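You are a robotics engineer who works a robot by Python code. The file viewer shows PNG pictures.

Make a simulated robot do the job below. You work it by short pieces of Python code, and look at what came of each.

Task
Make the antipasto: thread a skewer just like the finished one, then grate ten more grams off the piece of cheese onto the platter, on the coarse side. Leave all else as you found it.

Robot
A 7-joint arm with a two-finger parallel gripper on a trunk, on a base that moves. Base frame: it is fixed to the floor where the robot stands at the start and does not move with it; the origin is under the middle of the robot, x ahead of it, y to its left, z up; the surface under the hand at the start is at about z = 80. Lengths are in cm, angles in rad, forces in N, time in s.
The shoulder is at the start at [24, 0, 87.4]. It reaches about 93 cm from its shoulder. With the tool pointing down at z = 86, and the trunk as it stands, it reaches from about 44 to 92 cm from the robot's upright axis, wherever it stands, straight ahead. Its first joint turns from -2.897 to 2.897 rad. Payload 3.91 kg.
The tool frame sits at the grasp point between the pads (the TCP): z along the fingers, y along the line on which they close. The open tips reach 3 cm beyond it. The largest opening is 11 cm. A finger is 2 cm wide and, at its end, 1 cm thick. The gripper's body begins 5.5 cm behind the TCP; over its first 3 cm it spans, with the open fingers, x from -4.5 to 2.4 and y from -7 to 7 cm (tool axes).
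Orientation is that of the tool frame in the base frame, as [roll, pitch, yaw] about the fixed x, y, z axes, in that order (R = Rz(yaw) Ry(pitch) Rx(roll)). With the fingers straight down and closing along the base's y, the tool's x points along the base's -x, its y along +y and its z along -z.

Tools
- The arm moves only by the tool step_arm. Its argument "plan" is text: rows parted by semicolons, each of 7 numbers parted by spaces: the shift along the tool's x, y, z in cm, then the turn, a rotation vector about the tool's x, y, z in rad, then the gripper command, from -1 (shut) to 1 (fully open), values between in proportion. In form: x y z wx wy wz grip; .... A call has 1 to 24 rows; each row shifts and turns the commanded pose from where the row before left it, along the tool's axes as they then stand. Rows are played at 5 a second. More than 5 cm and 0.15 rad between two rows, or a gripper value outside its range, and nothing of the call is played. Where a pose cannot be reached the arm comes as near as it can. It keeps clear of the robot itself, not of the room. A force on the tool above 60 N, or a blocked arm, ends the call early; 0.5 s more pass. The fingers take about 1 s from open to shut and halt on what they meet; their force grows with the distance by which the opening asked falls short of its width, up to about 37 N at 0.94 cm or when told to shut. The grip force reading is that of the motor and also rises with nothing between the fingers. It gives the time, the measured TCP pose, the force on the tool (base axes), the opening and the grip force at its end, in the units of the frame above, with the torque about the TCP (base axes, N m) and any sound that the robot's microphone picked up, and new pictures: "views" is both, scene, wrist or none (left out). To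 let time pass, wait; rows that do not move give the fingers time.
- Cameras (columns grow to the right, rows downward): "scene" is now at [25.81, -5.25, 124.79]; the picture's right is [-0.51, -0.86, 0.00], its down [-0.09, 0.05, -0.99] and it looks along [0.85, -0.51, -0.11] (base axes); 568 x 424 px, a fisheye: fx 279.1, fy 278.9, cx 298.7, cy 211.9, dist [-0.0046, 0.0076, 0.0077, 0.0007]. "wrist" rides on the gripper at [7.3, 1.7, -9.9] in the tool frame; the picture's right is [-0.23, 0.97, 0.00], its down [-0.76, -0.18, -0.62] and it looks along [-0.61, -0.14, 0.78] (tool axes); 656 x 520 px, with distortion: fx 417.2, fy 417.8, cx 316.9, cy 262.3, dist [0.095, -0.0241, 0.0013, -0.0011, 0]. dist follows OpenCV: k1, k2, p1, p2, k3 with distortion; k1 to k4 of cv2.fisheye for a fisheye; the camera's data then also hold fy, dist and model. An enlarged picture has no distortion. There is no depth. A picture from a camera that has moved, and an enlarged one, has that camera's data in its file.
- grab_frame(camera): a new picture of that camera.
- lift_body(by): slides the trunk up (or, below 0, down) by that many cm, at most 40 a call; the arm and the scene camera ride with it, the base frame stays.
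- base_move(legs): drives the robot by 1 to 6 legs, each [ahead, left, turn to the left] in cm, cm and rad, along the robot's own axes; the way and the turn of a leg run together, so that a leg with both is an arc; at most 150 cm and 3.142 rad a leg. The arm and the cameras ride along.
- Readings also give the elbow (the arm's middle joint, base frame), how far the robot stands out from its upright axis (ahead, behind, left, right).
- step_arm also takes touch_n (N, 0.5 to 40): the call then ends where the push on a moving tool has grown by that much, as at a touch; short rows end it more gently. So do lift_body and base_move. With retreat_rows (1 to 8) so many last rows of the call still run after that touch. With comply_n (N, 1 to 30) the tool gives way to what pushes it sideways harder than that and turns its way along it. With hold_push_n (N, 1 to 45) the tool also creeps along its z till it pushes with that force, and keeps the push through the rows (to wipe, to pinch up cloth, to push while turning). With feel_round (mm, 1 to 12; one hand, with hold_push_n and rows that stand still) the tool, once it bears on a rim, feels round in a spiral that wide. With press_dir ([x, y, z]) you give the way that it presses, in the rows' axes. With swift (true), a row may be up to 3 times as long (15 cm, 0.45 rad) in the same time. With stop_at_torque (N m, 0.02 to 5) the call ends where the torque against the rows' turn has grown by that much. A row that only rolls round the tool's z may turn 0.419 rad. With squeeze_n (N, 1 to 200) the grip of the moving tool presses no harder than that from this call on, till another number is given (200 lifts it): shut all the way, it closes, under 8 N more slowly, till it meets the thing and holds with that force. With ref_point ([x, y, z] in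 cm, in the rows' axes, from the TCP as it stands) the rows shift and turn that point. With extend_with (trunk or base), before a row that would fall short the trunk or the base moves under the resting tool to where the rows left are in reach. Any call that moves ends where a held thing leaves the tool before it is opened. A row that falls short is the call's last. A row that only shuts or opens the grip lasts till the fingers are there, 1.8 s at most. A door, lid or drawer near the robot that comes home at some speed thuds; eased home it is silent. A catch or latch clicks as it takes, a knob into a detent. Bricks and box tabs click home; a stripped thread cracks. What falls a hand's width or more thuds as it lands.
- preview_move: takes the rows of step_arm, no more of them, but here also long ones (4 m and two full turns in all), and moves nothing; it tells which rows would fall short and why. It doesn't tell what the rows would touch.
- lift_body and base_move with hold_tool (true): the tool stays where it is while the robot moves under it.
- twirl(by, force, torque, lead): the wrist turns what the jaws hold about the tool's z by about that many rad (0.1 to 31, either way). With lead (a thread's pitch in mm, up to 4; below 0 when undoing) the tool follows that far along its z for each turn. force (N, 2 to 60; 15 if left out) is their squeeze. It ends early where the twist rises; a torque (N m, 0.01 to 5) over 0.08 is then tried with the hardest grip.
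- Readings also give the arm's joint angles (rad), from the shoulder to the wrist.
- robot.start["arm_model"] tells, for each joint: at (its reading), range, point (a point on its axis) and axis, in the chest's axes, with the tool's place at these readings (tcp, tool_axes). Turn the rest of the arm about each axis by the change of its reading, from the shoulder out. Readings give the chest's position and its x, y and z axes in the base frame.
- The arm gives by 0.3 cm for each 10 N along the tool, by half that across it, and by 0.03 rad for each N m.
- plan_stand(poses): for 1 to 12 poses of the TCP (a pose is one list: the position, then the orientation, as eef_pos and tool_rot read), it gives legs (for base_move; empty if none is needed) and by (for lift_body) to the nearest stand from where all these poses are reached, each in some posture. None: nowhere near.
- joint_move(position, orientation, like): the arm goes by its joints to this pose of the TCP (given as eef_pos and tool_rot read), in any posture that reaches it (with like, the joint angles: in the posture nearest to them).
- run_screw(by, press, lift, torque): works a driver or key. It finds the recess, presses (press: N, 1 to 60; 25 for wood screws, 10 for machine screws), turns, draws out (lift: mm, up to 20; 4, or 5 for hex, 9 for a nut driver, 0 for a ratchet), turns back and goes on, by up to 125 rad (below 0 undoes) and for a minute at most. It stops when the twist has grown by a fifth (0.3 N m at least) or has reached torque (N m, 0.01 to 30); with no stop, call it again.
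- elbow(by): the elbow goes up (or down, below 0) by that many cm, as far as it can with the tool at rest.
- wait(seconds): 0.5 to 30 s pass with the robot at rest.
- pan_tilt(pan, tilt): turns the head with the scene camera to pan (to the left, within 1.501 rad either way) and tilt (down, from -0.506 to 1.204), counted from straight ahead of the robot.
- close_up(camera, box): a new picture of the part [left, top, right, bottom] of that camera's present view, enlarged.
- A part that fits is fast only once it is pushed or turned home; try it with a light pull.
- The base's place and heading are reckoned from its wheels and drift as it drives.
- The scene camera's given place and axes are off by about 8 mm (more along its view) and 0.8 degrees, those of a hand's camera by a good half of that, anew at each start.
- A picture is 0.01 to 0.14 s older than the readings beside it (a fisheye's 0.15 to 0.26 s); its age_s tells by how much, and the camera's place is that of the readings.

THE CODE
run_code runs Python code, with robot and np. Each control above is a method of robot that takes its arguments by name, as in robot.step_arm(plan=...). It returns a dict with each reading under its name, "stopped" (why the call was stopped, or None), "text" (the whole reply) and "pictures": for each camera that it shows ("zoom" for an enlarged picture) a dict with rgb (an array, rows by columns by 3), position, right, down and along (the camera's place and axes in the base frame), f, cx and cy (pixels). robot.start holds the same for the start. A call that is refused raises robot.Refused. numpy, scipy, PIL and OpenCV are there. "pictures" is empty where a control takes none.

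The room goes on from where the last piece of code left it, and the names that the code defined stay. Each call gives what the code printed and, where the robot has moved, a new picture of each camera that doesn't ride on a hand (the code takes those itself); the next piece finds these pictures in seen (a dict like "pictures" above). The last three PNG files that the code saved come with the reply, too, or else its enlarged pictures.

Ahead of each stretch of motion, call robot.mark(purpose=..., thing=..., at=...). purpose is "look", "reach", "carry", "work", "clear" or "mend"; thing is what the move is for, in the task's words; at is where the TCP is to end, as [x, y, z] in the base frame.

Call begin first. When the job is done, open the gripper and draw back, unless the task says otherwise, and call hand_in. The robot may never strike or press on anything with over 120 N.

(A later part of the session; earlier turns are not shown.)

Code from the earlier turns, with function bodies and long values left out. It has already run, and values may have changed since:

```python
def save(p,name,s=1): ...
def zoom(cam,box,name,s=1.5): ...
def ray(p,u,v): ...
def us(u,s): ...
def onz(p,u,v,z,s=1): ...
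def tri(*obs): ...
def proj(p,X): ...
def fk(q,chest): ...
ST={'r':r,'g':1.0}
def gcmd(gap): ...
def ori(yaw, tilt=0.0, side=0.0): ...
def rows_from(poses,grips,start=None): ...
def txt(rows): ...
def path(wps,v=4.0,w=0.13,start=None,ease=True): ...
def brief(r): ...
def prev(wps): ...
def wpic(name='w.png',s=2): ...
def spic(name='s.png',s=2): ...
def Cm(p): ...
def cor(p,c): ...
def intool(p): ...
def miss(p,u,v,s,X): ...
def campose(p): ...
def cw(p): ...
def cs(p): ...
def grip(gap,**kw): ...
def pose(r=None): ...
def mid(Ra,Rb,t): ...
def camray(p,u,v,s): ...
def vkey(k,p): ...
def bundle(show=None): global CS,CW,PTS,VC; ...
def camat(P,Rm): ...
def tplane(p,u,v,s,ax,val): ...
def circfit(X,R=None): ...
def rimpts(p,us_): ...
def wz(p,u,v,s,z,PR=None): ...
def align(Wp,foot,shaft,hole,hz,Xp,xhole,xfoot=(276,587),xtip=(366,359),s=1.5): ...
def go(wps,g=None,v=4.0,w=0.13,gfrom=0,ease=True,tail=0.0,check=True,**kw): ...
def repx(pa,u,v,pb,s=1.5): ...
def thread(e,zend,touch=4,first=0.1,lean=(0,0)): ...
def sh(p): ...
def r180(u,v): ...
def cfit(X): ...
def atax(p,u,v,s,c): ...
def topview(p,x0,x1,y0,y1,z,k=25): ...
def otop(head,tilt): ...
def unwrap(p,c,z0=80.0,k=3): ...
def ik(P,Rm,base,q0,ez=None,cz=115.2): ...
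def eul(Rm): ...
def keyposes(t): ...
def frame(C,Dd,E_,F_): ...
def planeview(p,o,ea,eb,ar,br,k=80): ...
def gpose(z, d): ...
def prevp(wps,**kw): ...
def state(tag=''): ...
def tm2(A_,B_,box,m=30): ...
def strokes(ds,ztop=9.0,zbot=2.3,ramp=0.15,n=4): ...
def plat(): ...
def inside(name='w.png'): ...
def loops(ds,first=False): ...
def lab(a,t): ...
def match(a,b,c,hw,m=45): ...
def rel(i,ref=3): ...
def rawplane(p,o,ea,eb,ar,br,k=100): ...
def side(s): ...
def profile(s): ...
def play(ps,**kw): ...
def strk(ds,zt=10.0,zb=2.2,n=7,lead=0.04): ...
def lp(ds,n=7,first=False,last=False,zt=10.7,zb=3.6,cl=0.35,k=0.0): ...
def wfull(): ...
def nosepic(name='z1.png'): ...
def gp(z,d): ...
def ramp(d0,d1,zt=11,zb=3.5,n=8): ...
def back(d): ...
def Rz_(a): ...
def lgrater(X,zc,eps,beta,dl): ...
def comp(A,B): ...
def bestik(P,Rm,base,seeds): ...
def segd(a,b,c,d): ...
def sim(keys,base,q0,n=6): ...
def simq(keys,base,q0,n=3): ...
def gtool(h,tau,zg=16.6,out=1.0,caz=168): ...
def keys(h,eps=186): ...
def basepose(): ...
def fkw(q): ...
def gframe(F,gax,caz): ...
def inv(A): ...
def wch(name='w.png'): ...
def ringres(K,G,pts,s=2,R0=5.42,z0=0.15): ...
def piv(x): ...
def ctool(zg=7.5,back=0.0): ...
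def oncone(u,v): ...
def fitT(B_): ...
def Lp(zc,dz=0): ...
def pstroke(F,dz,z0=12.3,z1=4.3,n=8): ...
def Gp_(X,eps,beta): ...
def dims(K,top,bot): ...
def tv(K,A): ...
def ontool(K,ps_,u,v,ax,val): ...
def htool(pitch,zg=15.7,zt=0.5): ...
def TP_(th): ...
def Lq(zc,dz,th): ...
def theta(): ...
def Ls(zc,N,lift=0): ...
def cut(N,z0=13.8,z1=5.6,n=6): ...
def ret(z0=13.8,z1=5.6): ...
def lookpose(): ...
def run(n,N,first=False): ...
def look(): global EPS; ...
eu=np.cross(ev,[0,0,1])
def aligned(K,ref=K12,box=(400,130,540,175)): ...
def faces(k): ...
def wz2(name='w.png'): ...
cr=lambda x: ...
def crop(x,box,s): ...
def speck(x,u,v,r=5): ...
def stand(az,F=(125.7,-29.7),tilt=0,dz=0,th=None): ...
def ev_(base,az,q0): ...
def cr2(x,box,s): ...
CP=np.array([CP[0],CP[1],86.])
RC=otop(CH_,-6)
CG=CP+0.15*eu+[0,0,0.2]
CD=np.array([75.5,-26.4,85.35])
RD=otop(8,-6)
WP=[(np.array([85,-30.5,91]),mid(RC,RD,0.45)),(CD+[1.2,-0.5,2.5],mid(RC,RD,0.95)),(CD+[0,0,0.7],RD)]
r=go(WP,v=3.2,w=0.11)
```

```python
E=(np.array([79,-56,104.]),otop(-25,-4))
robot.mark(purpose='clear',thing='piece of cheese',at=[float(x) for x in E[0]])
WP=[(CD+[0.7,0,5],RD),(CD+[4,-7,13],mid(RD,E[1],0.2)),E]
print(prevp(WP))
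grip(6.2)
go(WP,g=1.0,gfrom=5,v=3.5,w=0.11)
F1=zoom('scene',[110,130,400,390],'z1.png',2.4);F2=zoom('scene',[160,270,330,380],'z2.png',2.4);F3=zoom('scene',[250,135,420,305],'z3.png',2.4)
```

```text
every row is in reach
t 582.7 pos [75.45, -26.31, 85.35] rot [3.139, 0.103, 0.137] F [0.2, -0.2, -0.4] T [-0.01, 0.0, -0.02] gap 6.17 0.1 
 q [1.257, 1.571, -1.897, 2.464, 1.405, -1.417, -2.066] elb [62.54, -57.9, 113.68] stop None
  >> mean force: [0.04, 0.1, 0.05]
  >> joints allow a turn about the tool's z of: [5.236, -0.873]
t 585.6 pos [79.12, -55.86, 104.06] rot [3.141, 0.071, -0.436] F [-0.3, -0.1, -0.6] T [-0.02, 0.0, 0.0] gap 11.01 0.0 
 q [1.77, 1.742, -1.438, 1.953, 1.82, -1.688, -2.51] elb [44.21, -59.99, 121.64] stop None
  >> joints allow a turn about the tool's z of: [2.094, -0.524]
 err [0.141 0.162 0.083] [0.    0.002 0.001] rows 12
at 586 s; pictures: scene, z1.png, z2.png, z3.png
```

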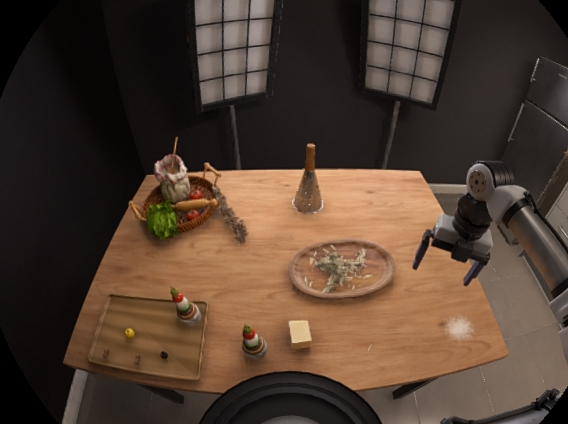

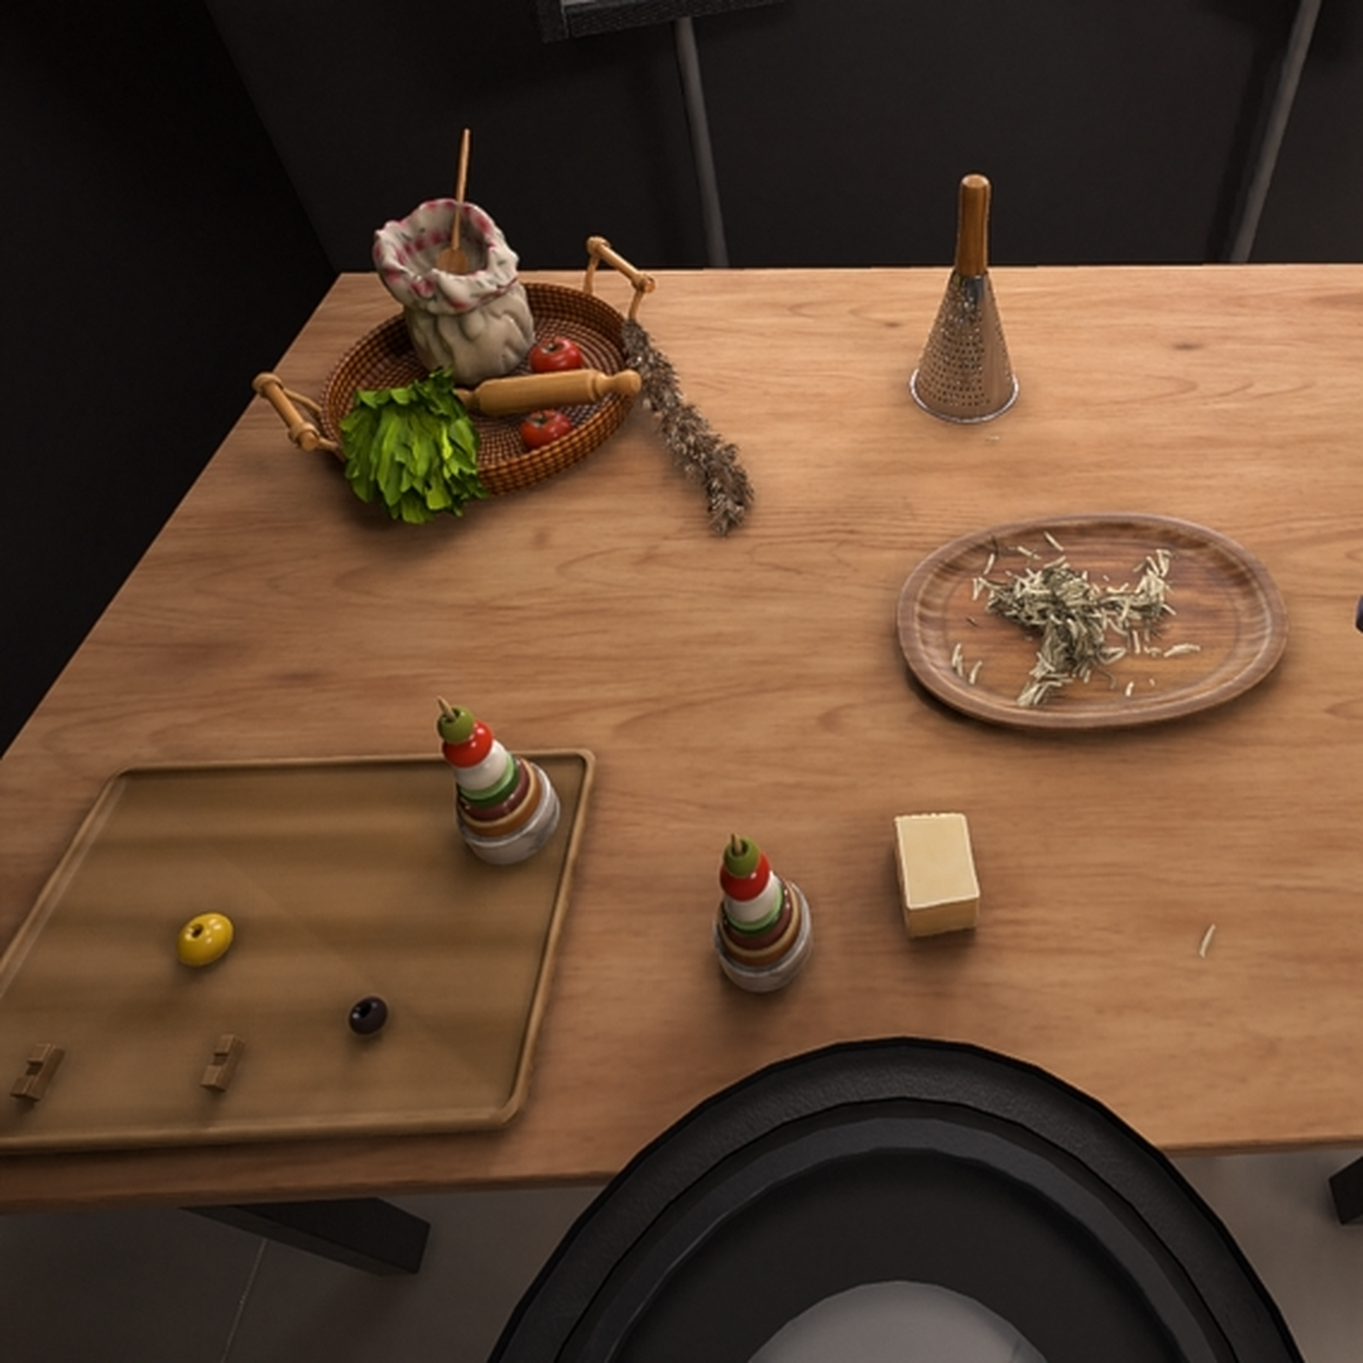

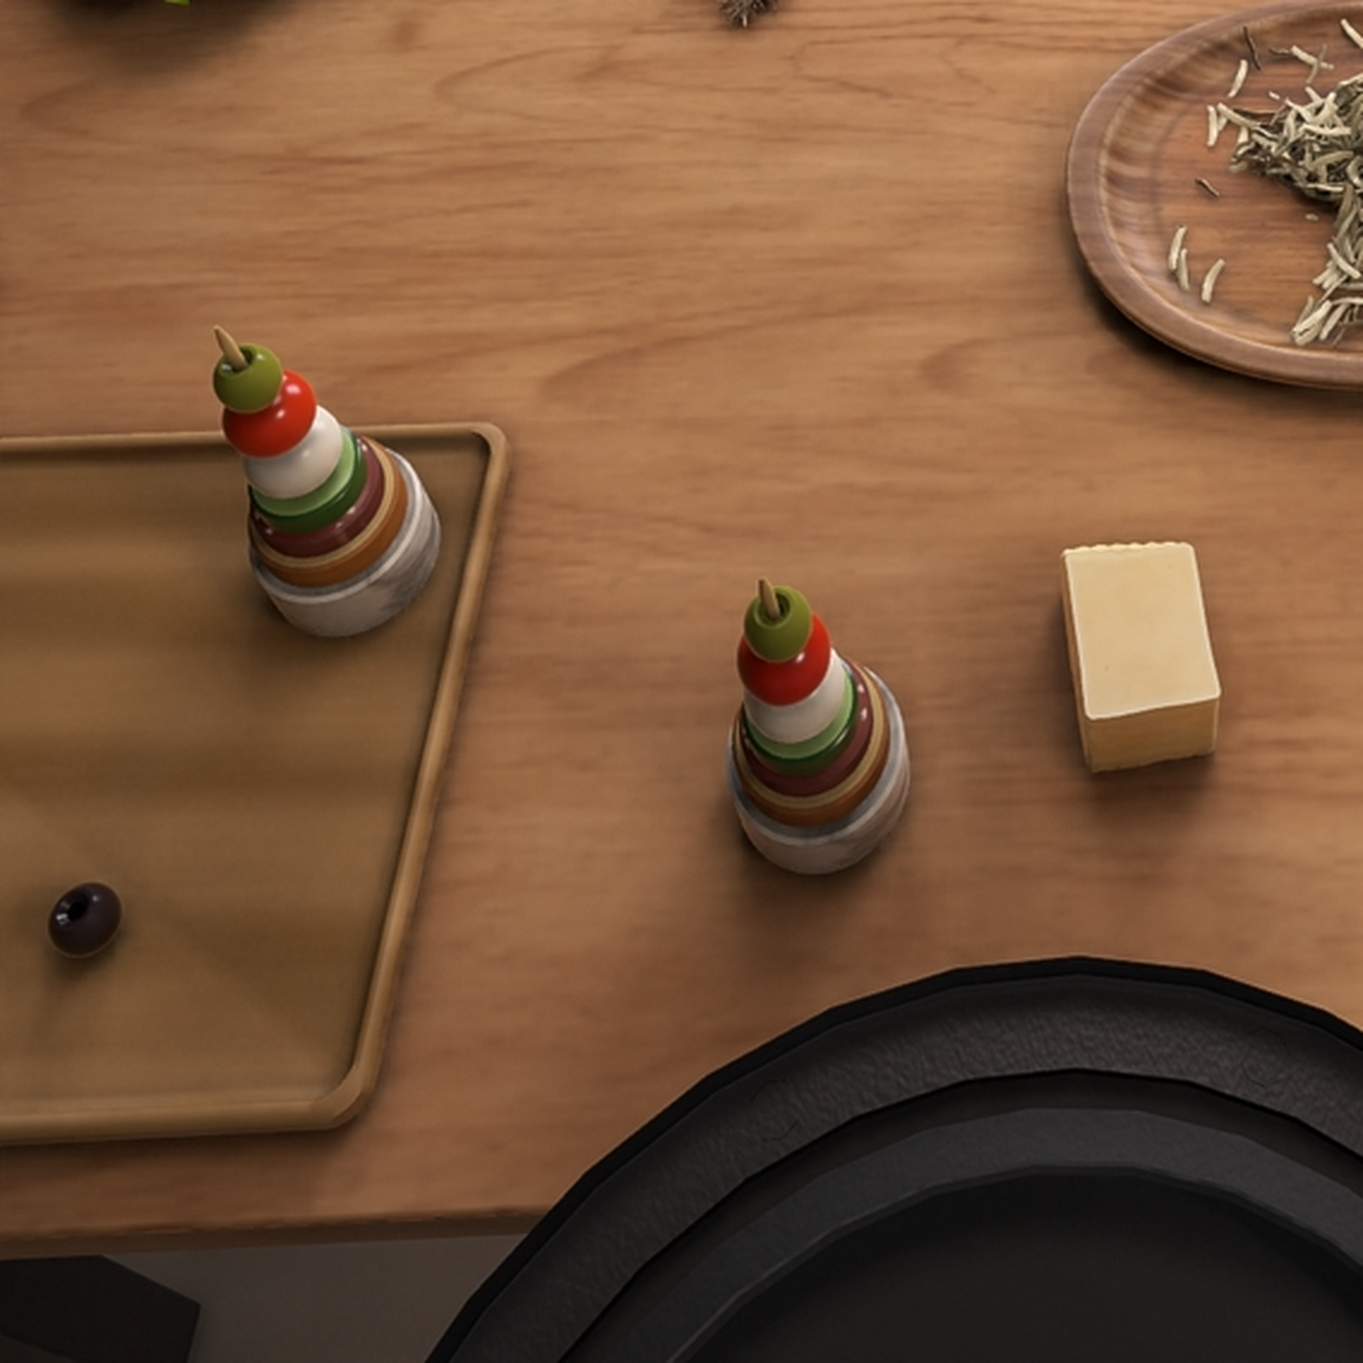

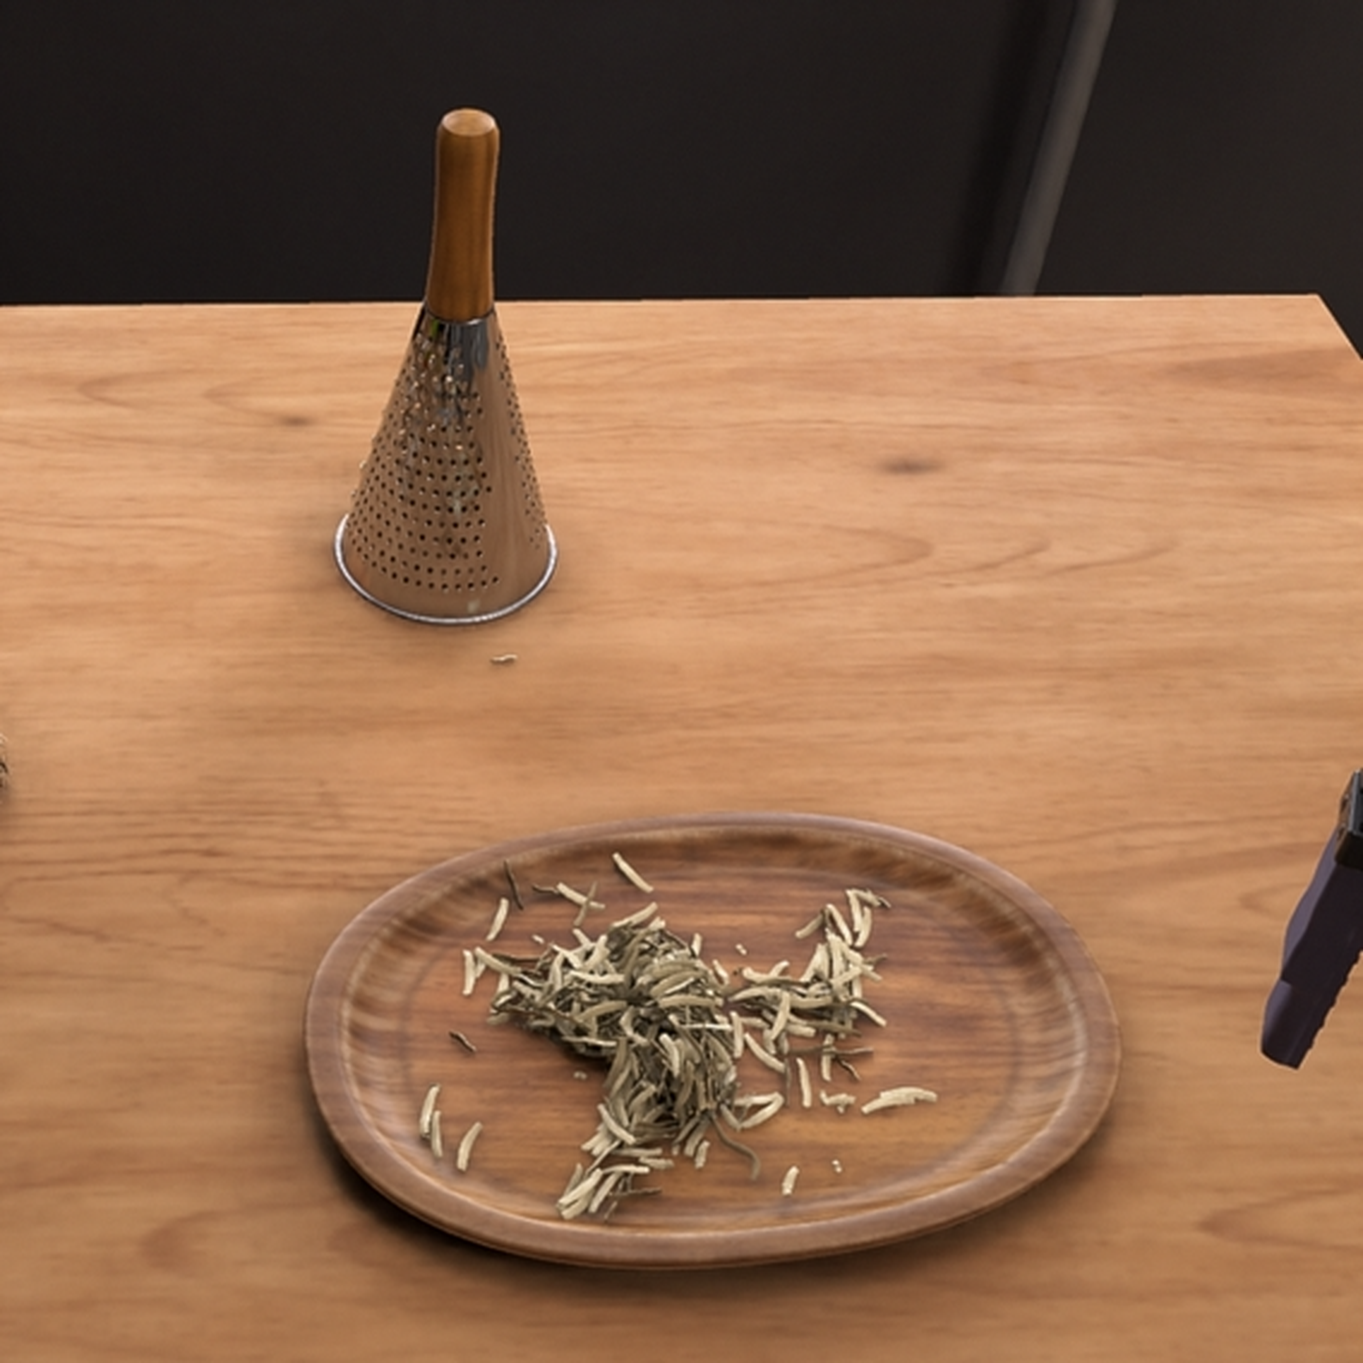

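Request:
hand_in()

```text
Handed in.
```

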